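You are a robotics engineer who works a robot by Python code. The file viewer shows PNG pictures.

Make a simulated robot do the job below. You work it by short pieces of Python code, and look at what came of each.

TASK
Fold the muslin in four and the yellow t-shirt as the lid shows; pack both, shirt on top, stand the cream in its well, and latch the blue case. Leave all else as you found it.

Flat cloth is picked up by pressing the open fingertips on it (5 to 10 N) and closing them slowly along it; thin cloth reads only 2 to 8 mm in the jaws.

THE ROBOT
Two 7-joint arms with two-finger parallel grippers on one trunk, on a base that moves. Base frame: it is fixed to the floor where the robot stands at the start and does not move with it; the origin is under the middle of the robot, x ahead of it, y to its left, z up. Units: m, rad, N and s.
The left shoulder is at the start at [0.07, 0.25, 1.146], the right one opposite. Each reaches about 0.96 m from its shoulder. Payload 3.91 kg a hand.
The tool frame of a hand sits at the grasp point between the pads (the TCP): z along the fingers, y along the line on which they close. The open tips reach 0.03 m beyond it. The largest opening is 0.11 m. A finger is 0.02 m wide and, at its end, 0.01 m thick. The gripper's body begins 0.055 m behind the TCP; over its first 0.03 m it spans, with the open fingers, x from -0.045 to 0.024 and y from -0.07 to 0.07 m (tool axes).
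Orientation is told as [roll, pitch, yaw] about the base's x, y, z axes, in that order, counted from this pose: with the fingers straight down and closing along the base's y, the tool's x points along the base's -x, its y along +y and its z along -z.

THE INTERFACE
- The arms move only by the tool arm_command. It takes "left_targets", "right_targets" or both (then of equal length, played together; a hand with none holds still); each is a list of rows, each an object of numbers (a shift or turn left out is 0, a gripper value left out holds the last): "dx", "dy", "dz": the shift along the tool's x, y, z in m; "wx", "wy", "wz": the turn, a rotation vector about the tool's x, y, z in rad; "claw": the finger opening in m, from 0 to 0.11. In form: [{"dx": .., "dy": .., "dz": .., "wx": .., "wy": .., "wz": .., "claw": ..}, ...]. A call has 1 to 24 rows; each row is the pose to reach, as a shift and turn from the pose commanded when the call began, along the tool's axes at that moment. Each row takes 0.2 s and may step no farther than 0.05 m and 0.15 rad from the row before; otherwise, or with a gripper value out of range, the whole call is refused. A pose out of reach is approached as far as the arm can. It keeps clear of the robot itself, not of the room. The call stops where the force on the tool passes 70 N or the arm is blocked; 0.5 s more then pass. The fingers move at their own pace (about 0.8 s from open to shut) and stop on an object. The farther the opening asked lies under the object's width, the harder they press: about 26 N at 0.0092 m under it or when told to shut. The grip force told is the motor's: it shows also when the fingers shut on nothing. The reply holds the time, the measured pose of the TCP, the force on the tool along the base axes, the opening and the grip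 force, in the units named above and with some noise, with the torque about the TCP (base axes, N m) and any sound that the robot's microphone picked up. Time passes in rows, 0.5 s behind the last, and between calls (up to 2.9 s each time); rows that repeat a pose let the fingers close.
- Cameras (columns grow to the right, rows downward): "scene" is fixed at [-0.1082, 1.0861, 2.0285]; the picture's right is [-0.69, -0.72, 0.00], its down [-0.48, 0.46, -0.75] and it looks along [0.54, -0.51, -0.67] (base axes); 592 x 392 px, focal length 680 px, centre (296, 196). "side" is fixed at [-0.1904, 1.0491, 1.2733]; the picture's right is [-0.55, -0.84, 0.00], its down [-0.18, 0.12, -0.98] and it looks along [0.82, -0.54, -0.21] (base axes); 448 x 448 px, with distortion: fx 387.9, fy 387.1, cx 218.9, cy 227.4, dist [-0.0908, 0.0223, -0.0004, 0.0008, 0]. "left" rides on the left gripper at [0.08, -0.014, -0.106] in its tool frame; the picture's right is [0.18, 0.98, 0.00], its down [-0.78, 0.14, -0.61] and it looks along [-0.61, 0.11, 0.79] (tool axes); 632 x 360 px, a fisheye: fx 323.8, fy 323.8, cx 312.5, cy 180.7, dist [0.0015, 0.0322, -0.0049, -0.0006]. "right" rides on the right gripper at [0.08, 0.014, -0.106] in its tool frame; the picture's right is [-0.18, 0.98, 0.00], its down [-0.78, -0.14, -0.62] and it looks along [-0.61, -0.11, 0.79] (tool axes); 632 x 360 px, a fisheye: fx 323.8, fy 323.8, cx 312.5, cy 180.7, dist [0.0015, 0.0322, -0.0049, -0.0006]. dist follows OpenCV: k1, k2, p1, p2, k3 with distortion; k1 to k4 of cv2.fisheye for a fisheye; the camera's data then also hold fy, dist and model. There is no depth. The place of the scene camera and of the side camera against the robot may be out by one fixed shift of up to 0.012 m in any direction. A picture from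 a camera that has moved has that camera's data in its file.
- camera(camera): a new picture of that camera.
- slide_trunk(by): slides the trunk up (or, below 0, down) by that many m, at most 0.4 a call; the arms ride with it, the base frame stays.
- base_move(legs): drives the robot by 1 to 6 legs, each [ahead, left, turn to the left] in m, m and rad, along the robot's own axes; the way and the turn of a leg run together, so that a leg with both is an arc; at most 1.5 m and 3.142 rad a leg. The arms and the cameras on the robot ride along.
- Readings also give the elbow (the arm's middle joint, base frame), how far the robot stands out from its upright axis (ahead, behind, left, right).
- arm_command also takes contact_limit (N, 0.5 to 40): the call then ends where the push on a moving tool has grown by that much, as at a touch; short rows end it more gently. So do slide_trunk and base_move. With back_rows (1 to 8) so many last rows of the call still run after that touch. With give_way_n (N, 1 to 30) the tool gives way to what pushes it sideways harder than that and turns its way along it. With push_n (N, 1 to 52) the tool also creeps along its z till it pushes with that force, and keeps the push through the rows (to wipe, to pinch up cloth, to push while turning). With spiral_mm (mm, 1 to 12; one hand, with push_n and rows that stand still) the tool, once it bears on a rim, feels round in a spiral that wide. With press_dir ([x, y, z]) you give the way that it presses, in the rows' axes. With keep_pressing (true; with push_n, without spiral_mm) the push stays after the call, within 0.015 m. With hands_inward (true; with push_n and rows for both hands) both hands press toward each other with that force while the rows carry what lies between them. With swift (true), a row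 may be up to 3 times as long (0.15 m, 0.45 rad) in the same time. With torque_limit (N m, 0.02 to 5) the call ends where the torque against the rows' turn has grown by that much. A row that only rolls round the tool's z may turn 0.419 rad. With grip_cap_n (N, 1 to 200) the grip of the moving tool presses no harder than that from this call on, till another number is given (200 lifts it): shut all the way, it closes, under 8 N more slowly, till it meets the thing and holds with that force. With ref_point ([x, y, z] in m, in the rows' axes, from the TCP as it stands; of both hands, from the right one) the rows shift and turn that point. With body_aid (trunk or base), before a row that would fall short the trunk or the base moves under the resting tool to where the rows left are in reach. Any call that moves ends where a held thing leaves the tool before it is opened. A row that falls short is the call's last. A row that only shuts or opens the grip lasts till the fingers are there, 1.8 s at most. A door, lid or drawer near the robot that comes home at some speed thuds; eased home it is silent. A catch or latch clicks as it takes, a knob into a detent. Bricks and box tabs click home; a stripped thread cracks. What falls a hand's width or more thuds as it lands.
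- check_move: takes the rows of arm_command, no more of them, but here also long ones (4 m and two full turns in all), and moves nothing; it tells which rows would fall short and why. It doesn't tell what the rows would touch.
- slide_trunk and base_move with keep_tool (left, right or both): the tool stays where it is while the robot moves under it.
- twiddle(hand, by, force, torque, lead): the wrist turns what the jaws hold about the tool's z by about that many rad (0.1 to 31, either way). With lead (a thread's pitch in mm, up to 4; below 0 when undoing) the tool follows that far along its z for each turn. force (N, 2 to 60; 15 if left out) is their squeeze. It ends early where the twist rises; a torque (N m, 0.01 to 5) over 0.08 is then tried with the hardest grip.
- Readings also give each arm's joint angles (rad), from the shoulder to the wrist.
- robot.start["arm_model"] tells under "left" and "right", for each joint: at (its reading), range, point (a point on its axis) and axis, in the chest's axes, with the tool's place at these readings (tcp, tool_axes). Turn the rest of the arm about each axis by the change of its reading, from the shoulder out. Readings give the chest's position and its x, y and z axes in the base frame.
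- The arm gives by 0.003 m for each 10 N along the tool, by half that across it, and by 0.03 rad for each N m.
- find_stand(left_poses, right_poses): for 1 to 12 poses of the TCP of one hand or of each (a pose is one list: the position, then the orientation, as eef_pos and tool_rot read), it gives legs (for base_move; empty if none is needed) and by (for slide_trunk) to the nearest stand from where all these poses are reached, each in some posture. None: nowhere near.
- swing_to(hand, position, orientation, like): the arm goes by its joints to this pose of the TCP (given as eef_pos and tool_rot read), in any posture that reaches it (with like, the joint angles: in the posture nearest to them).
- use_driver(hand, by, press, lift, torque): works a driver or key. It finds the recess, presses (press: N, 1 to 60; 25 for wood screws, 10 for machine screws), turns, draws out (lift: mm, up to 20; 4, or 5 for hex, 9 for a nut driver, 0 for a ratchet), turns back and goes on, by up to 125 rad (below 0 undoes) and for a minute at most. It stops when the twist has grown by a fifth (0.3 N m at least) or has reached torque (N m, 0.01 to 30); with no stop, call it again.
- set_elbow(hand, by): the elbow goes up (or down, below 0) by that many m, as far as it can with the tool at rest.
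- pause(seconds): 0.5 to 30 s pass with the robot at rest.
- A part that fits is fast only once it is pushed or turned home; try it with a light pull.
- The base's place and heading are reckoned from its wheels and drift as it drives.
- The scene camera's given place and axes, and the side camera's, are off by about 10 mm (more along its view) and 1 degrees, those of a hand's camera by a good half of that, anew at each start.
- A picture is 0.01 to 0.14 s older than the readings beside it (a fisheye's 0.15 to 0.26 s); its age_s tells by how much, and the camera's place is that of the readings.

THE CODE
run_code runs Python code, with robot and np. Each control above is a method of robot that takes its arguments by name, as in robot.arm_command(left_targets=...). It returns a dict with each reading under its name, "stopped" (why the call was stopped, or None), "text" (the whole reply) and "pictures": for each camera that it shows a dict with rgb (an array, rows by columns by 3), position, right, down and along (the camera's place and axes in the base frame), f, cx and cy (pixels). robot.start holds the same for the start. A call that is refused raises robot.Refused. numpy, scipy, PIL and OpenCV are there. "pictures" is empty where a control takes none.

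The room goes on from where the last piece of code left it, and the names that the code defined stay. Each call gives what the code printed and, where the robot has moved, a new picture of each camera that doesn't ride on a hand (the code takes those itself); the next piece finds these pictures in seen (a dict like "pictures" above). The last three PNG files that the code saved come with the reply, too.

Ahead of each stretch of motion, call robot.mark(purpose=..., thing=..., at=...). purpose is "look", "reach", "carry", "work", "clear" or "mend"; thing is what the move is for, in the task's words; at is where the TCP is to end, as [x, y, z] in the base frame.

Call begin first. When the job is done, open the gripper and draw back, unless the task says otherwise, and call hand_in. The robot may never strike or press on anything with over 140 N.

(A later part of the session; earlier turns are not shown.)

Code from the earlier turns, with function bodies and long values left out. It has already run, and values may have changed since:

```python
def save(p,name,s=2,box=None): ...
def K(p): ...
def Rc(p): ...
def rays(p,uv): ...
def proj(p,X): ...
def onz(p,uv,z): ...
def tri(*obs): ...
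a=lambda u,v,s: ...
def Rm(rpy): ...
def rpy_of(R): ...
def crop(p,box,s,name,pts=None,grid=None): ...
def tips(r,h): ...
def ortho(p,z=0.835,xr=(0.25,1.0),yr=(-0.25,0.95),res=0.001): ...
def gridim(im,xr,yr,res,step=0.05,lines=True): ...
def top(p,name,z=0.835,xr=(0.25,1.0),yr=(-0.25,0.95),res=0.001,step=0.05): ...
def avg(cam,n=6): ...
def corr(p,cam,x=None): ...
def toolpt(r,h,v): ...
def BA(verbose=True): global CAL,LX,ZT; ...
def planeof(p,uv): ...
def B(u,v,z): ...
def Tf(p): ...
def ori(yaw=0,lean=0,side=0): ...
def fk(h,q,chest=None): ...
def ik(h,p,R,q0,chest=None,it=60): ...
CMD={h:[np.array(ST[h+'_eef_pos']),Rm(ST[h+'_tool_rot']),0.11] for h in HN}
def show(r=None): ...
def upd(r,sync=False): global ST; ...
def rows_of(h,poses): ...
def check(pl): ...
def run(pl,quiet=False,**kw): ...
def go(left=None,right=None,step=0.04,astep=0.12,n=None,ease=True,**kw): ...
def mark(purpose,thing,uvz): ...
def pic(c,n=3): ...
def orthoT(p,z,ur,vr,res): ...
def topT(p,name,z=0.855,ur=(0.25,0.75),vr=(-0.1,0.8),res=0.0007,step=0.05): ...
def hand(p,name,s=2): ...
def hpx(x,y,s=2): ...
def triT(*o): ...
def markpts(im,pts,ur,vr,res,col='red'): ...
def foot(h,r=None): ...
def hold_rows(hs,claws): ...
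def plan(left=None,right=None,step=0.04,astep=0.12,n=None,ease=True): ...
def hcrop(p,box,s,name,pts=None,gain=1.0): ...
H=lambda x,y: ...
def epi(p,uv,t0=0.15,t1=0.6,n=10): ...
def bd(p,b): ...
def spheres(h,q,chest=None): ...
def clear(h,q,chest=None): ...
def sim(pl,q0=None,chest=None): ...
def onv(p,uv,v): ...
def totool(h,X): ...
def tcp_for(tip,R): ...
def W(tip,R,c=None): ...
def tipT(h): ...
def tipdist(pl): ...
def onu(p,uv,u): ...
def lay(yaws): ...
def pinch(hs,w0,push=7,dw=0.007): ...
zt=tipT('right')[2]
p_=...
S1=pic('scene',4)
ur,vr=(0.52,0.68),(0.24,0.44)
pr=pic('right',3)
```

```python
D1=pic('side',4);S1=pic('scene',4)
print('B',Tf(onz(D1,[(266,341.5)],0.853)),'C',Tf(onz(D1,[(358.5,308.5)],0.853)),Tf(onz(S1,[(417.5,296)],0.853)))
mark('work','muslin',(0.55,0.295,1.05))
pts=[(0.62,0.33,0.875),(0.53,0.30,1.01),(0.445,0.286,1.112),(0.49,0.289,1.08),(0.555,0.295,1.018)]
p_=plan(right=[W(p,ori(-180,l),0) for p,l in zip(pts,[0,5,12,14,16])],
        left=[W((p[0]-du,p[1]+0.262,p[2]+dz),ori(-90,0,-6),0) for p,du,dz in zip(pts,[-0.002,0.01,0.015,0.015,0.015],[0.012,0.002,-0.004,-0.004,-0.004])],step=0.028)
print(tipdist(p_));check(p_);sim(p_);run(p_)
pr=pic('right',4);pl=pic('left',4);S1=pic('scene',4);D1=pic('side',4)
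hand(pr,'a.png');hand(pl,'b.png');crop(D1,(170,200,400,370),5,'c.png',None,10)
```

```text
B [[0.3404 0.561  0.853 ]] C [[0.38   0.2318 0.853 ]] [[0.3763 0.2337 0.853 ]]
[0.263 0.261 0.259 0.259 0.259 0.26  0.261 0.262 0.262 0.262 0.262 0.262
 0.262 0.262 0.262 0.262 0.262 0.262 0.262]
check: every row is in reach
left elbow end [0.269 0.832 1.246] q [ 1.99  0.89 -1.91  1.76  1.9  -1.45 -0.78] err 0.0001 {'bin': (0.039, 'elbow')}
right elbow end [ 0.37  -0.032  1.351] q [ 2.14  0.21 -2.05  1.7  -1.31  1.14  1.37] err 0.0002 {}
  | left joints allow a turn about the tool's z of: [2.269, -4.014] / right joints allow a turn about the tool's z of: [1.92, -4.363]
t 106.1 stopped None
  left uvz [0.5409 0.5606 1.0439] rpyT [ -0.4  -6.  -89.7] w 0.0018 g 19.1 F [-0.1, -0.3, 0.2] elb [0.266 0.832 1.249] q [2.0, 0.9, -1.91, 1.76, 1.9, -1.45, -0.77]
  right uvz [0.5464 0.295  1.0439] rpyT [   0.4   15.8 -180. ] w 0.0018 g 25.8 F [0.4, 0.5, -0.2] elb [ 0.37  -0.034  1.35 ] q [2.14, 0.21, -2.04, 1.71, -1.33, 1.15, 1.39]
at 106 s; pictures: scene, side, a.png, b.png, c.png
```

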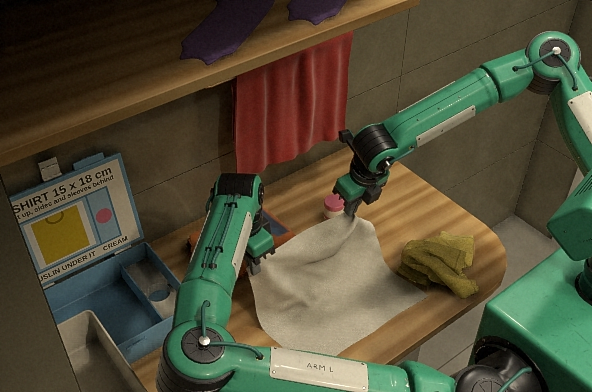

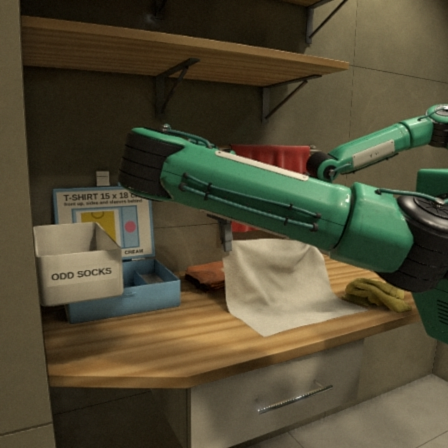

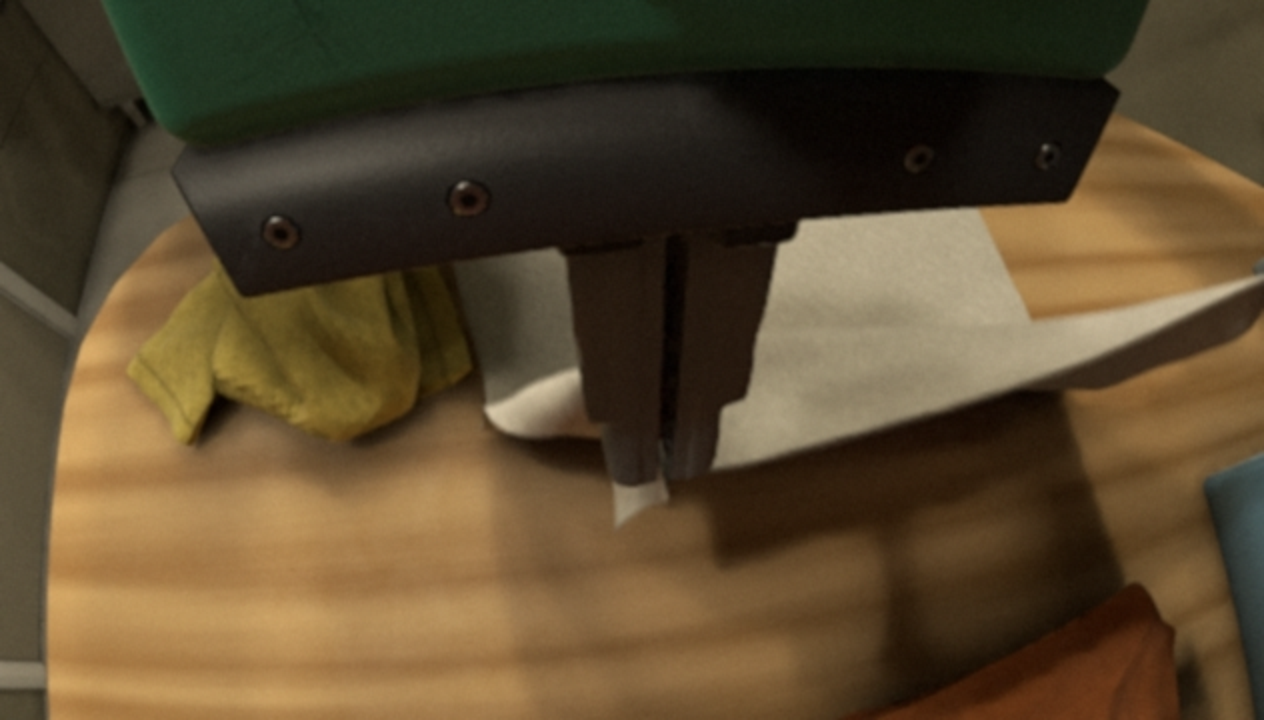

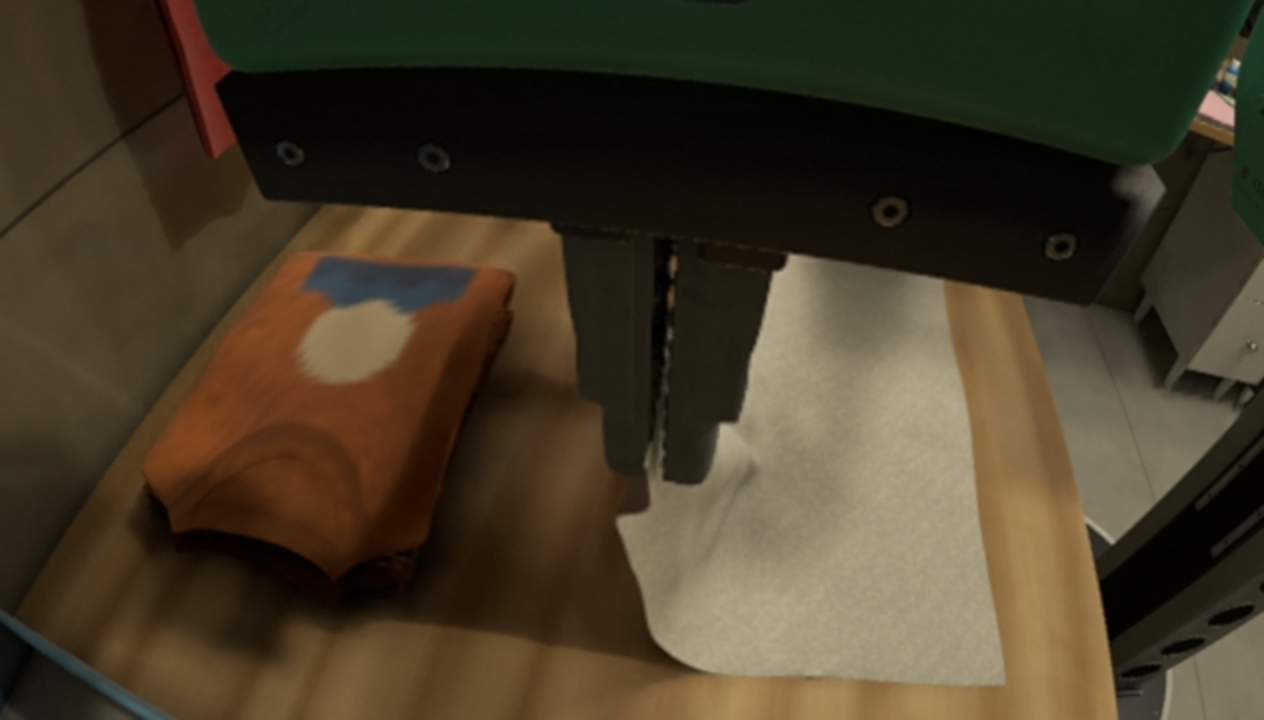

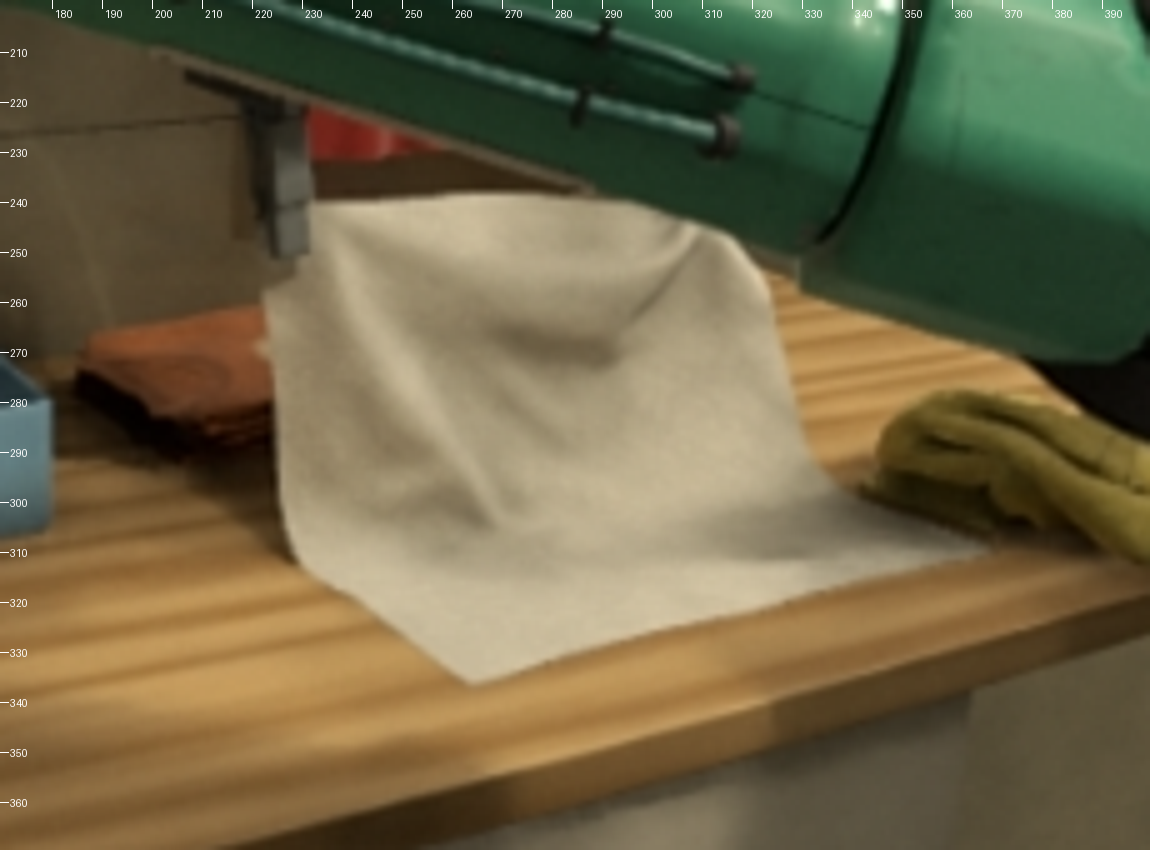

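```python
print('B',Tf(onz(D1,[(264,336.5)],0.853)),Tf(onz(pl,[hpx(1005,685),hpx(720,674)],0.853)),'C',Tf(onz(D1,[(367.5,309.5)],0.853)))
topT(S1,'a.png',0.853,(0.28,0.68),(0.12,0.65),0.0005); topT(pl,'b.png',0.853,(0.28,0.68),(0.12,0.65),0.0005)
```

```text
B [[0.3619 0.5519 0.853 ]] [[0.3648 0.5514 0.853 ]
 [0.5054 0.5585 0.853 ]] C [[0.3639 0.2147 0.853 ]]
at 106 s; pictures: a.png, b.png
```

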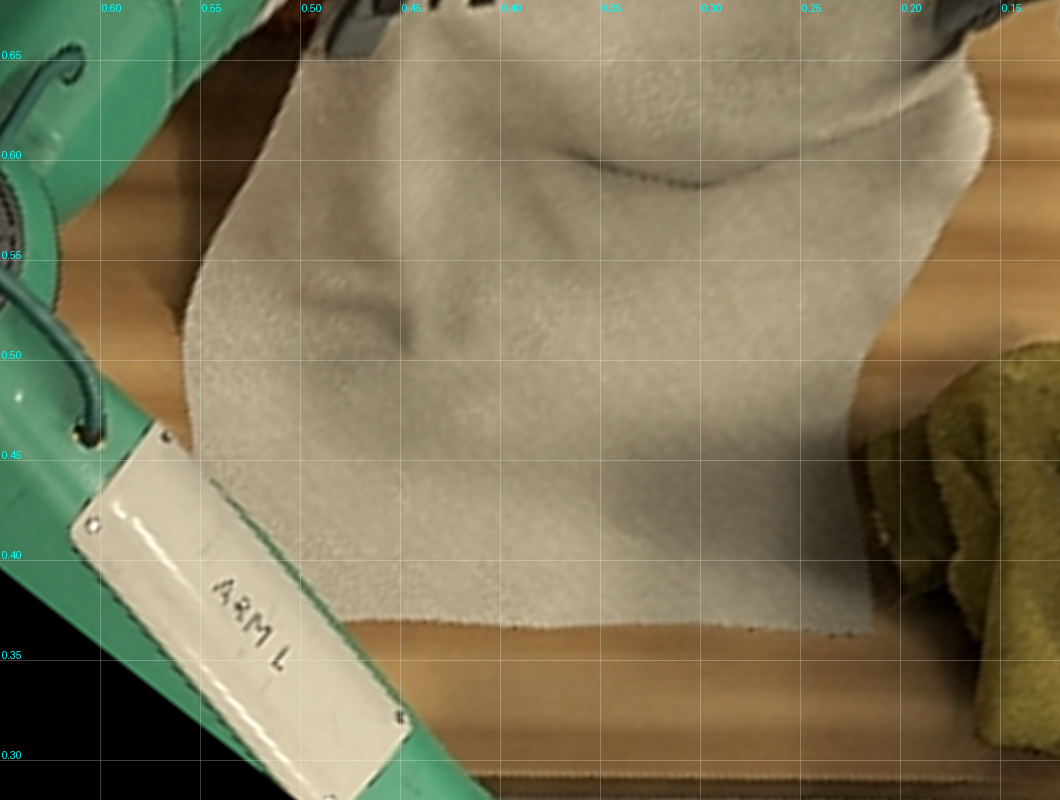

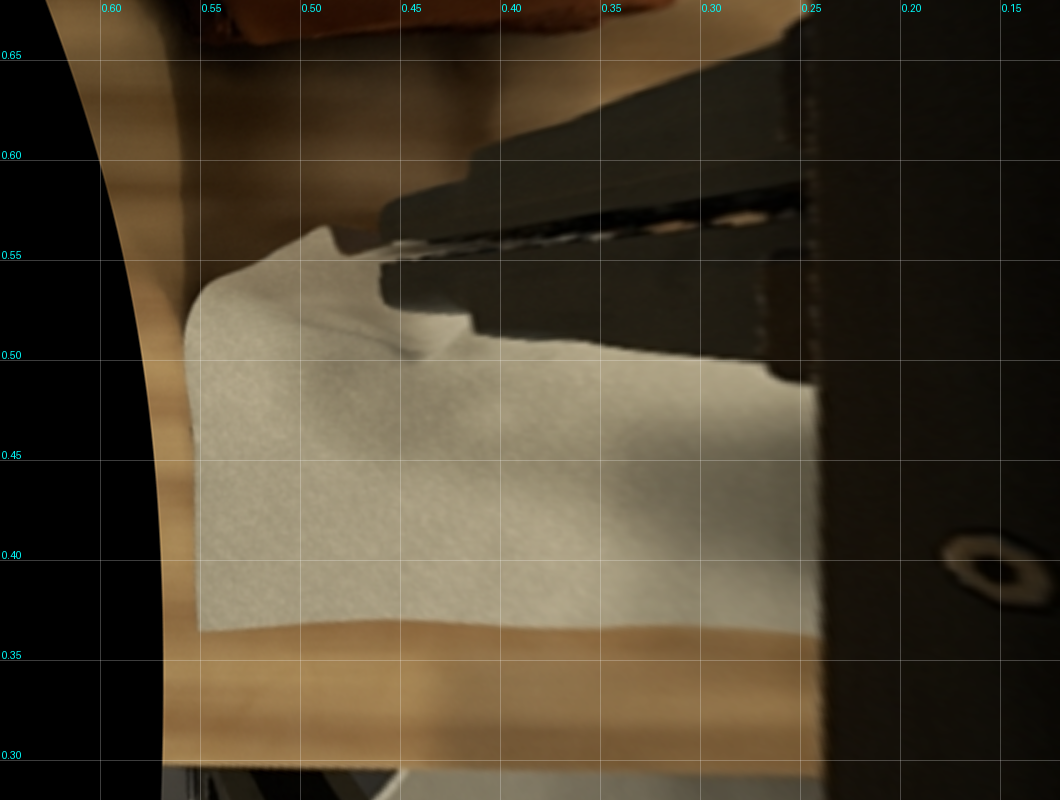

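```python
mark('work','muslin',(0.363,0.275,0.89))
pts=[(0.475,0.282,0.995),(0.415,0.276,0.93),(0.382,0.275,0.868)]
p_=plan(right=[W(p,ori(-180,l),0) for p,l in zip(pts,[26,34,38])],
        left=[W((p[0]-du,p[1]+0.264,p[2]-0.002),ori(-90,l,-6),0) for p,du,l in zip(pts,[0.01,0.007,0.006],[5,10,12])],step=0.025)
c=check(p_);sim(p_)
if 'every row is in reach' in c['text']: run(p_)
pr=pic('right',4);pl=pic('left',4);S1=pic('scene',4);D1=pic('side',4)
hand(pr,'a.png');hand(pl,'b.png');crop(D1,(200,230,400,370),6,'c.png',None,10)
```

```text
check: every row is in reach
left elbow end [0.195 0.891 1.182] q [ 1.84  1.16 -2.11  2.42  1.24 -1.14 -0.27] err 0.0 {'wall': (0.045, 'elbow')}
right elbow end [0.388 0.08  1.322] q [ 2.06 -0.08 -2.27  2.33 -2.19  1.23  2.59] err 0.0 {}
  | left joints allow a turn about the tool's z of: [2.793, -3.316] / right joints allow a turn about the tool's z of: [1.222, -1.396]
t 109.3 stopped None
  left uvz [0.3702 0.5415 0.8961] rpyT [ 11.8  -5.9 -90.2] w 0.0018 g 19.2 F [-0.4, -0.8, 0.2] elb [0.195 0.89  1.184] q [1.84, 1.16, -2.11, 2.42, 1.24, -1.14, -0.26]
  right uvz [0.3625 0.2752 0.8903] rpyT [   0.5   37.9 -179.7] w 0.0018 g 25.9 F [0.0, 0.4, 0.9] elb [0.401 0.059 1.297] q [1.99, -0.03, -2.22, 2.33, -2.2, 1.32, 2.53]
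at 109 s; pictures: scene, side, a.png, b.png, c.png
```

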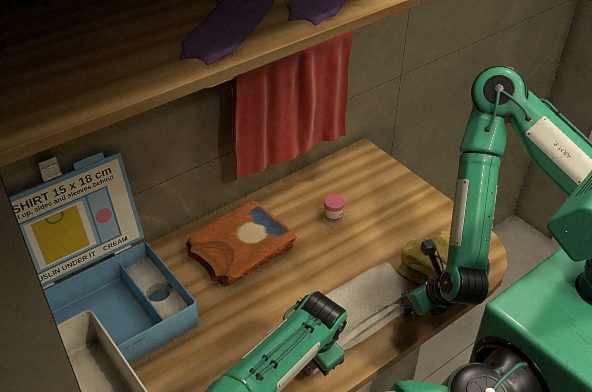

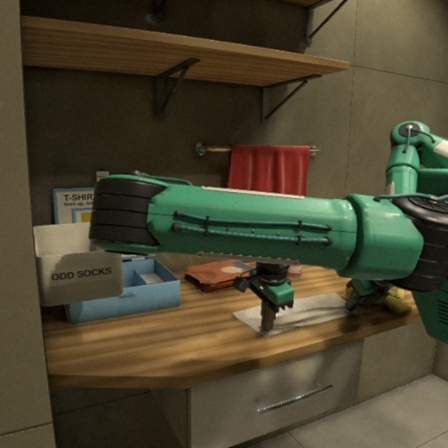

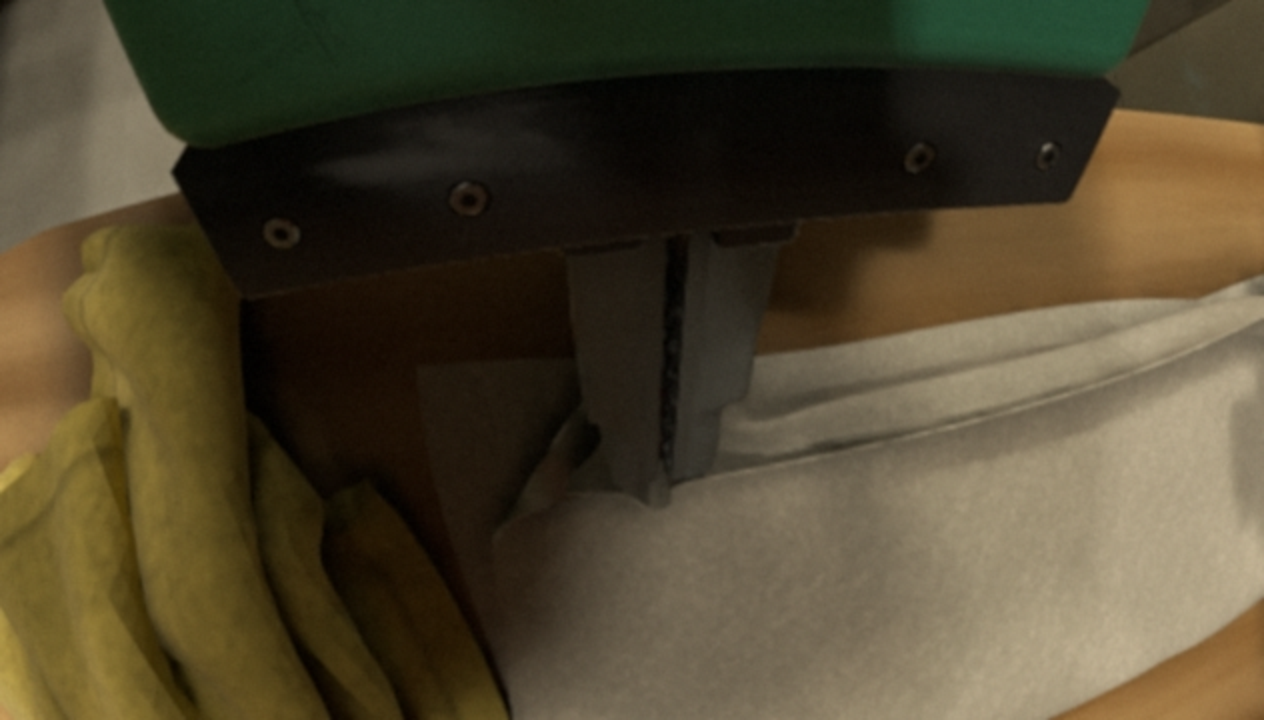

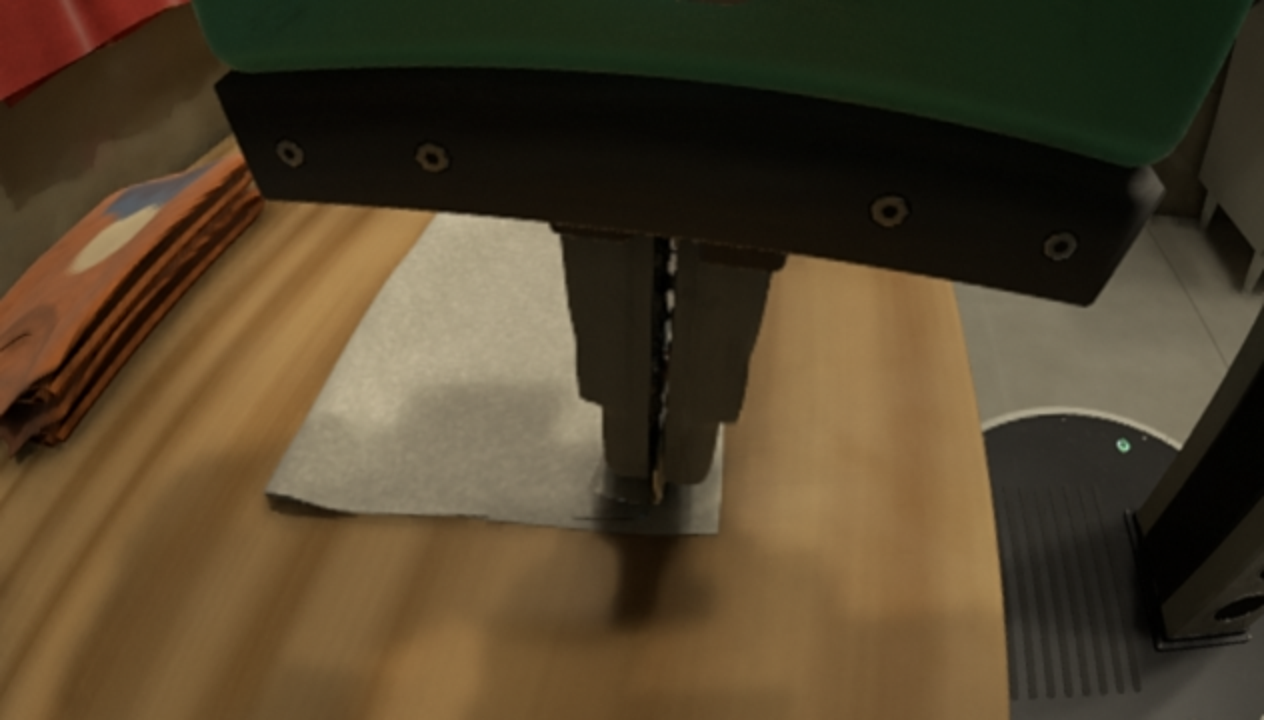

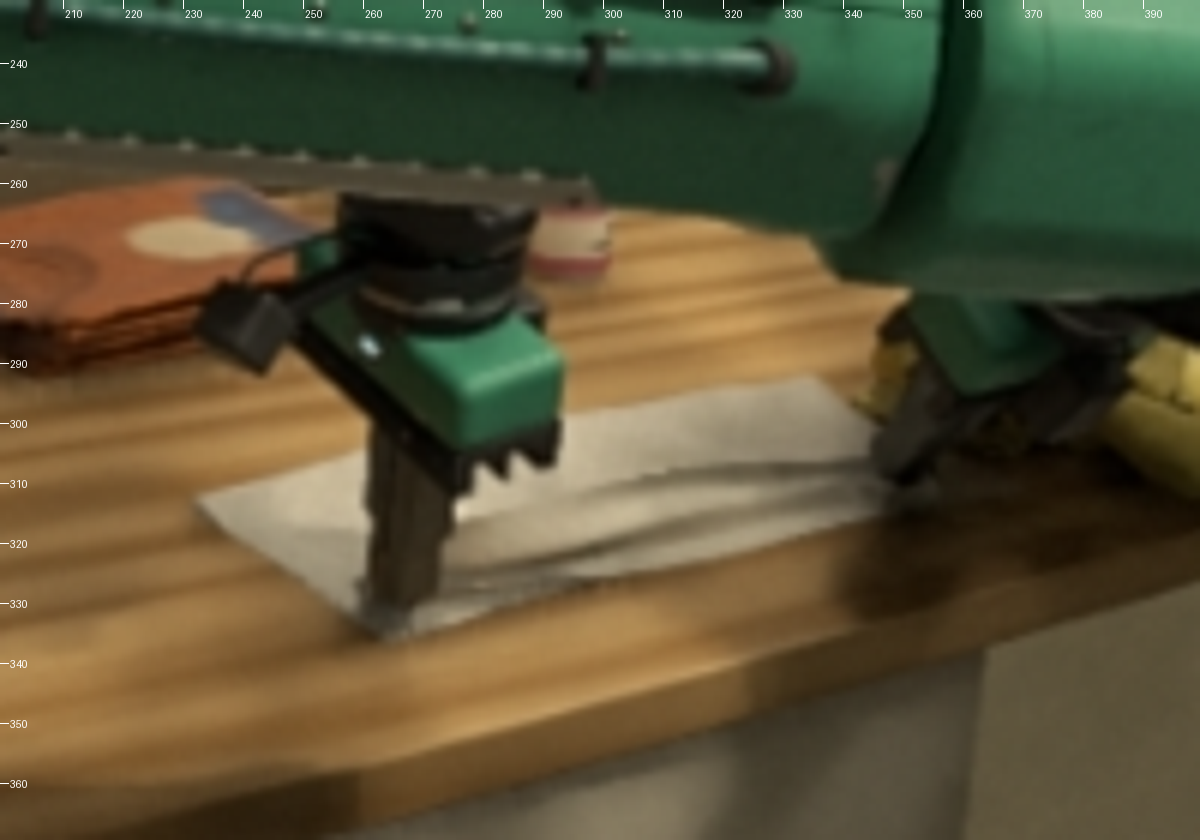

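```python
ur,vr=(0.32,0.57),(0.17,0.60)
topT(pr,'a.png',0.857,ur,vr,0.00035,0.02); topT(pl,'b.png',0.857,ur,vr,0.00035,0.02); topT(S1,'c.png',0.857,ur,vr,0.00035,0.02)
```

```text
at 109 s; pictures: a.png, b.png, c.png
```

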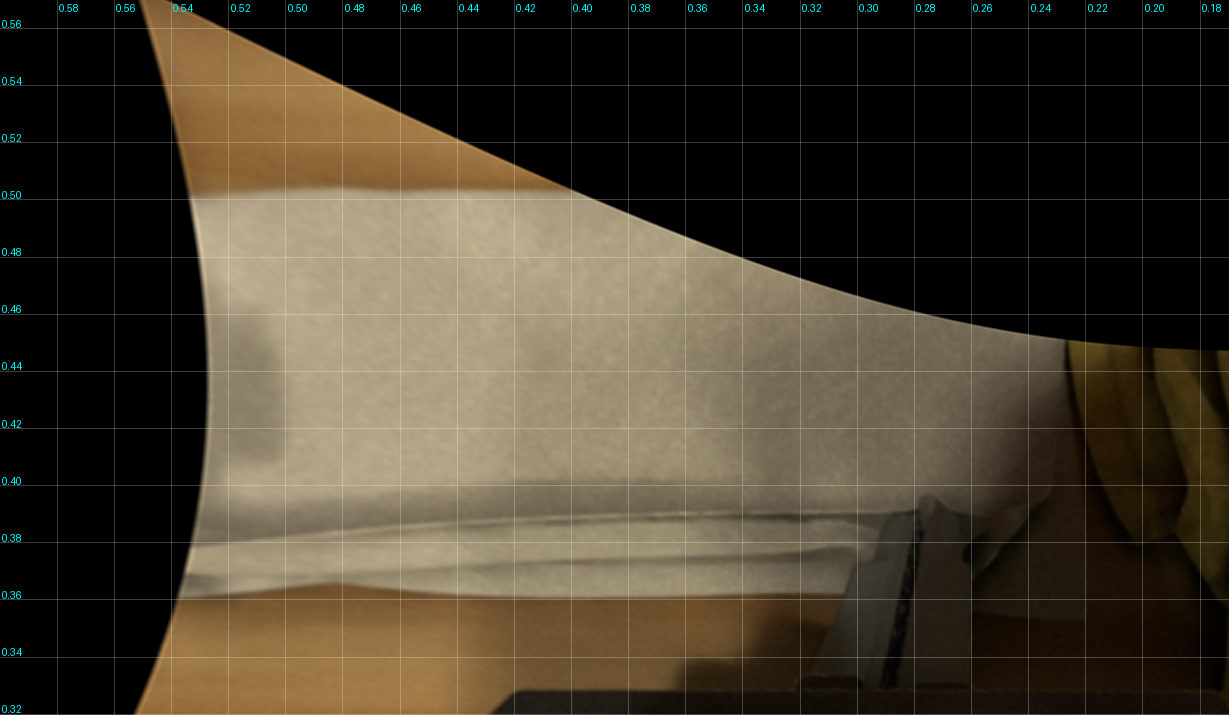

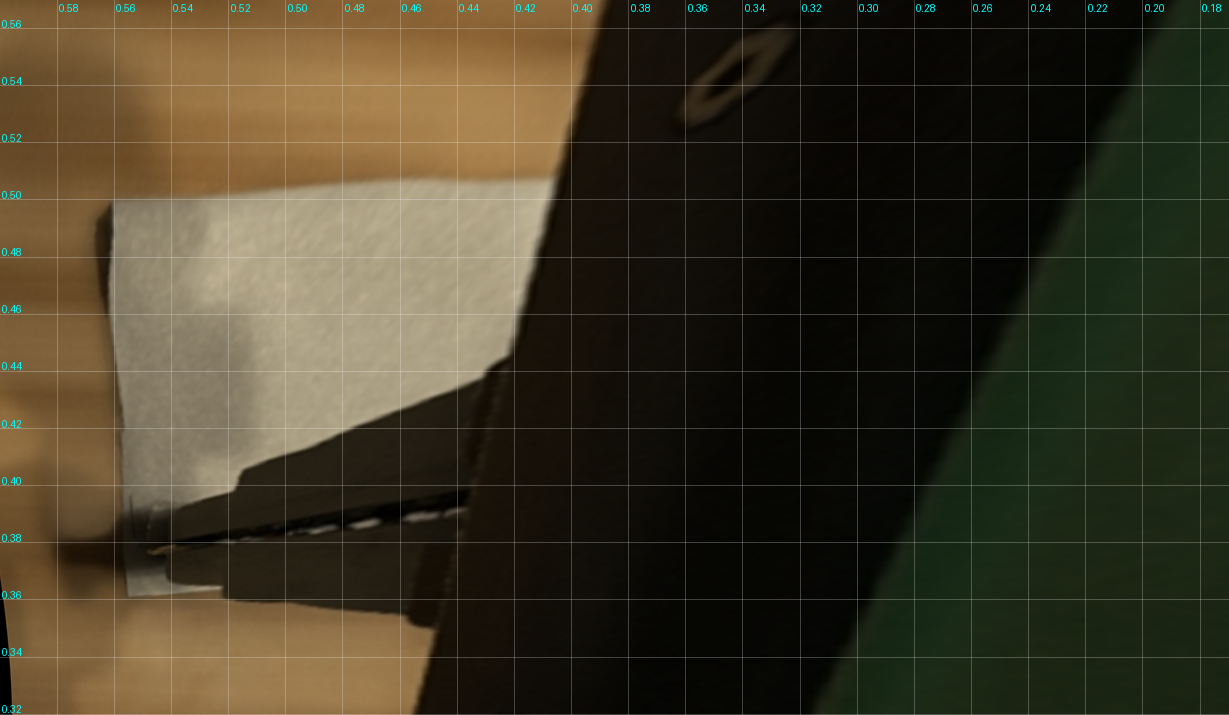

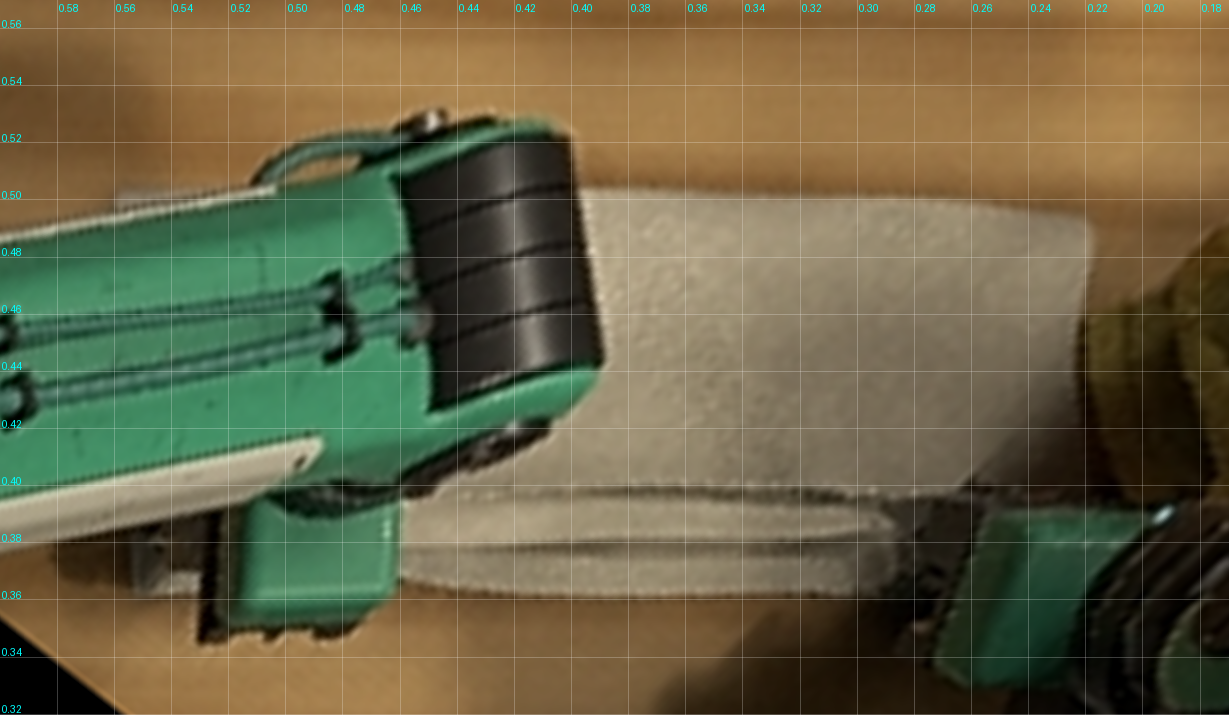

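```python
mark('clear','muslin',(0.38,0.27,0.99))
p_=plan(right=[W((0.38,0.266,0.867),ori(-180,38),0.03),W((0.372,0.26,0.872),ori(-180,38),0.05),W((0.36,0.26,0.905),ori(-180,32),0.05),W((0.40,0.27,0.97),ori(-180,15),0.05)],
        left=[W((0.372,0.54,0.866),ori(-90,12,-6),0.02),W((0.364,0.541,0.872),ori(-90,12,-6),0.03),W((0.362,0.545,0.905),ori(-90,10,-6),0.04),W((0.43,0.55,0.98),ori(-90,0,-4),0.05)],step=0.02)
for h,c in(('right',0.018),('left',0.014)): p_[h]=[(CMD[h][0],CMD[h][1],c)]+[(p,R,max(cc,c)) for p,R,cc in p_[h]]
sim(p_);run(p_)
pr=pic('right',4);pl=pic('left',4);S1=pic('scene',4);D1=pic('side',4)
ur,vr=(0.30,0.57),(0.15,0.62)
topT(pr,'a.png',0.857,ur,vr,0.0004,0.02); topT(pl,'b.png',0.857,ur,vr,0.0004,0.02);crop(D1,(200,250,400,370),6,'c.png',None,10)
```

```text
left elbow end [0.219 0.868 1.236] q [ 2.04  1.04 -1.97  2.13  1.81 -1.4  -0.56] err 0.0001 {'wall': (0.037, 'elbow')}
right elbow end [ 0.361 -0.057  1.356] q [ 2.16  0.27 -2.01  2.17 -1.49  1.11  1.82] err 0.0001 {}
  | left joints allow a turn about the tool's z of: [2.443, -3.665] / right joints allow a turn about the tool's z of: [1.222, -4.712]
t 112.7 stopped None
  left uvz [0.4307 0.5517 1.011 ] rpyT [ -0.3  -4.1 -89.7] w 0.0508 g 0.1 F [-0.3, 0.1, 0.0] elb [0.218 0.868 1.235] q [2.04, 1.05, -1.96, 2.14, 1.81, -1.41, -0.55]
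  right uvz [0.3914 0.2703 0.997 ] rpyT [  0.3  14.8 179.9] w 0.0504 g 0.0 F [-0.3, -0.1, 0.1] elb [ 0.369 -0.063  1.341] q [2.12, 0.29, -1.97, 2.18, -1.52, 1.17, 1.84]
at 113 s; pictures: scene, side, a.png, b.png, c.png
```

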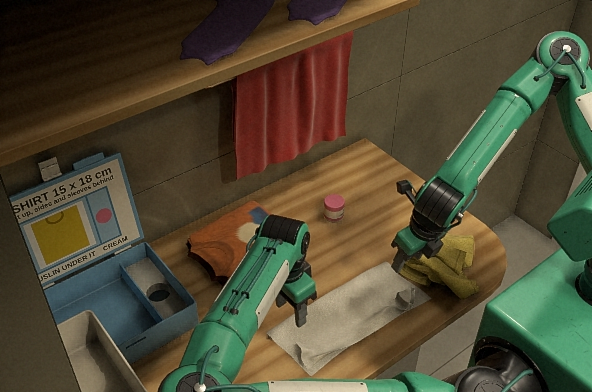

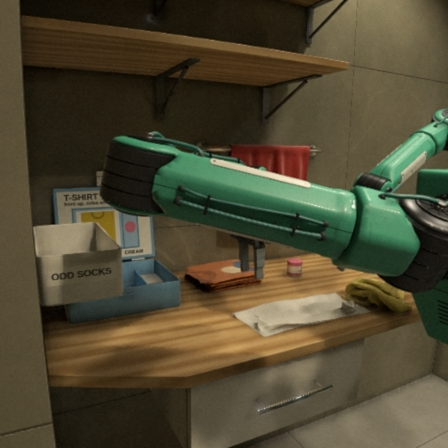

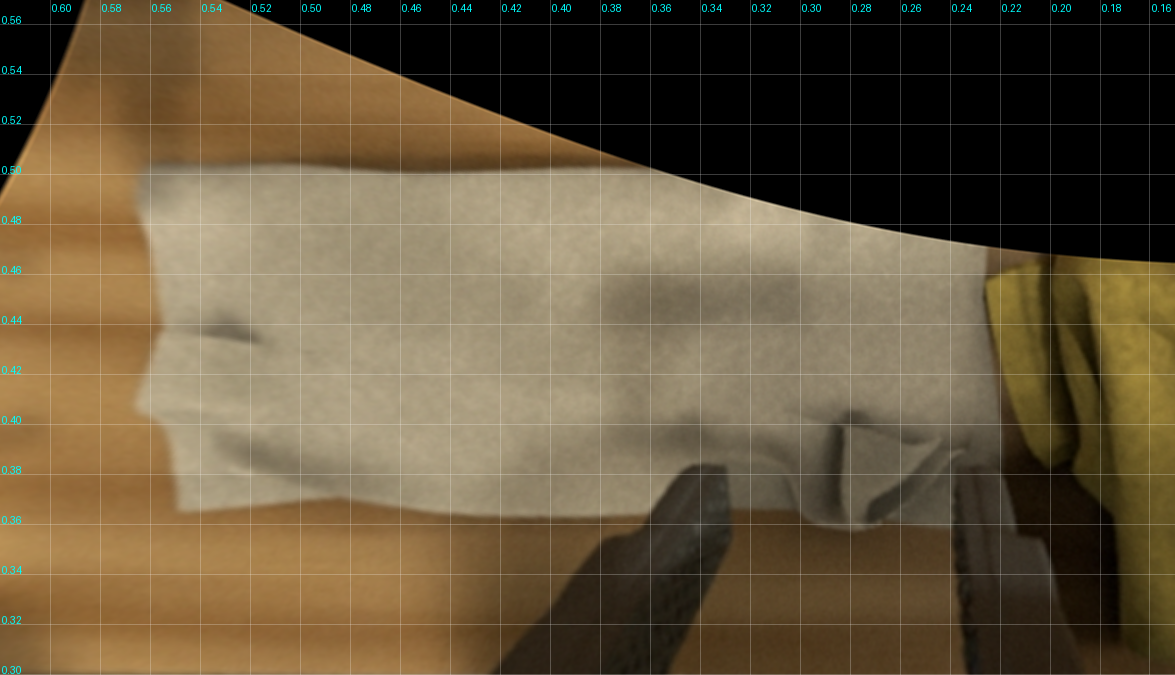

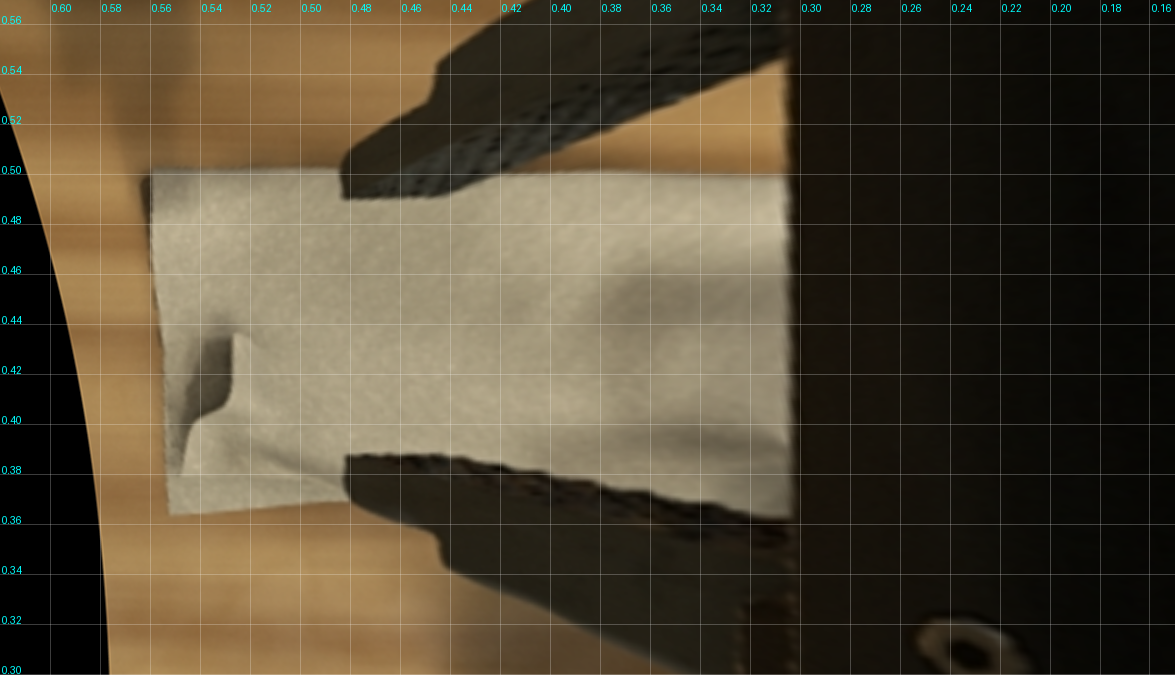

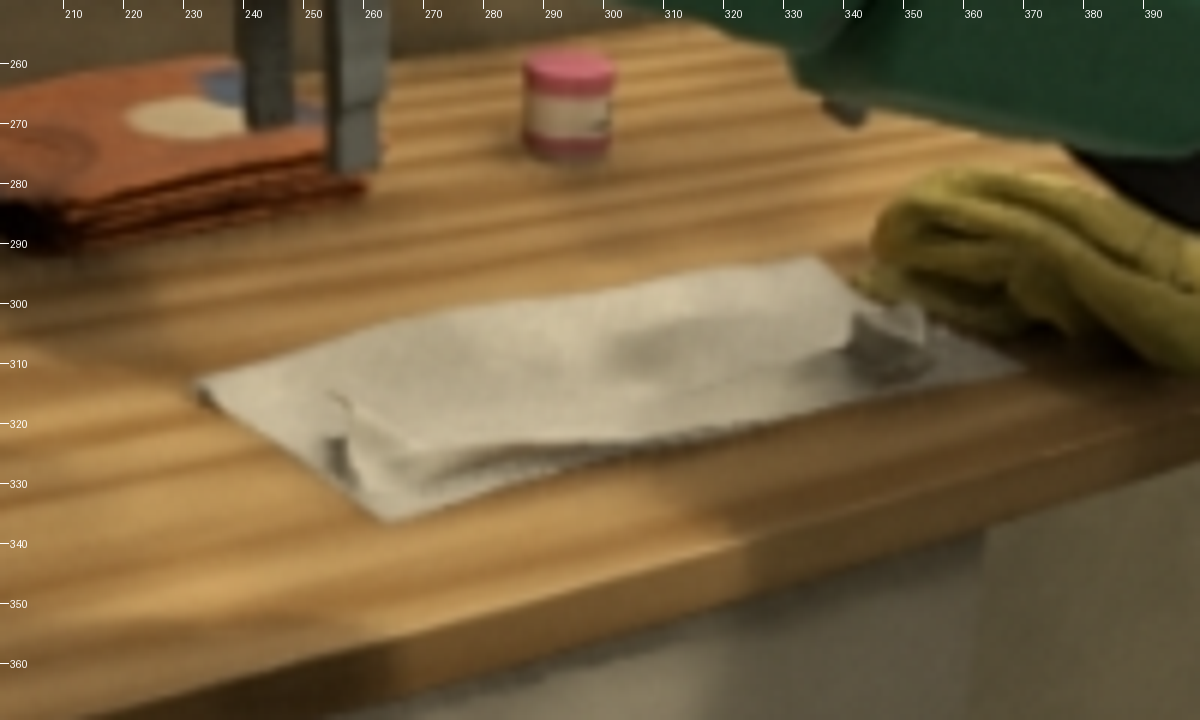

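```python
hcrop(pl,(230,190,470,330),5.5,'a.png',None,gain=1.1); hcrop(pr,(230,150,450,330),5.5,'b.png',None,gain=1.5); S1=pic('scene',8);crop(S1,(260,255,440,385),7,'c.png',None,10)
```

```text
at 113 s; pictures: a.png, b.png, c.png
```

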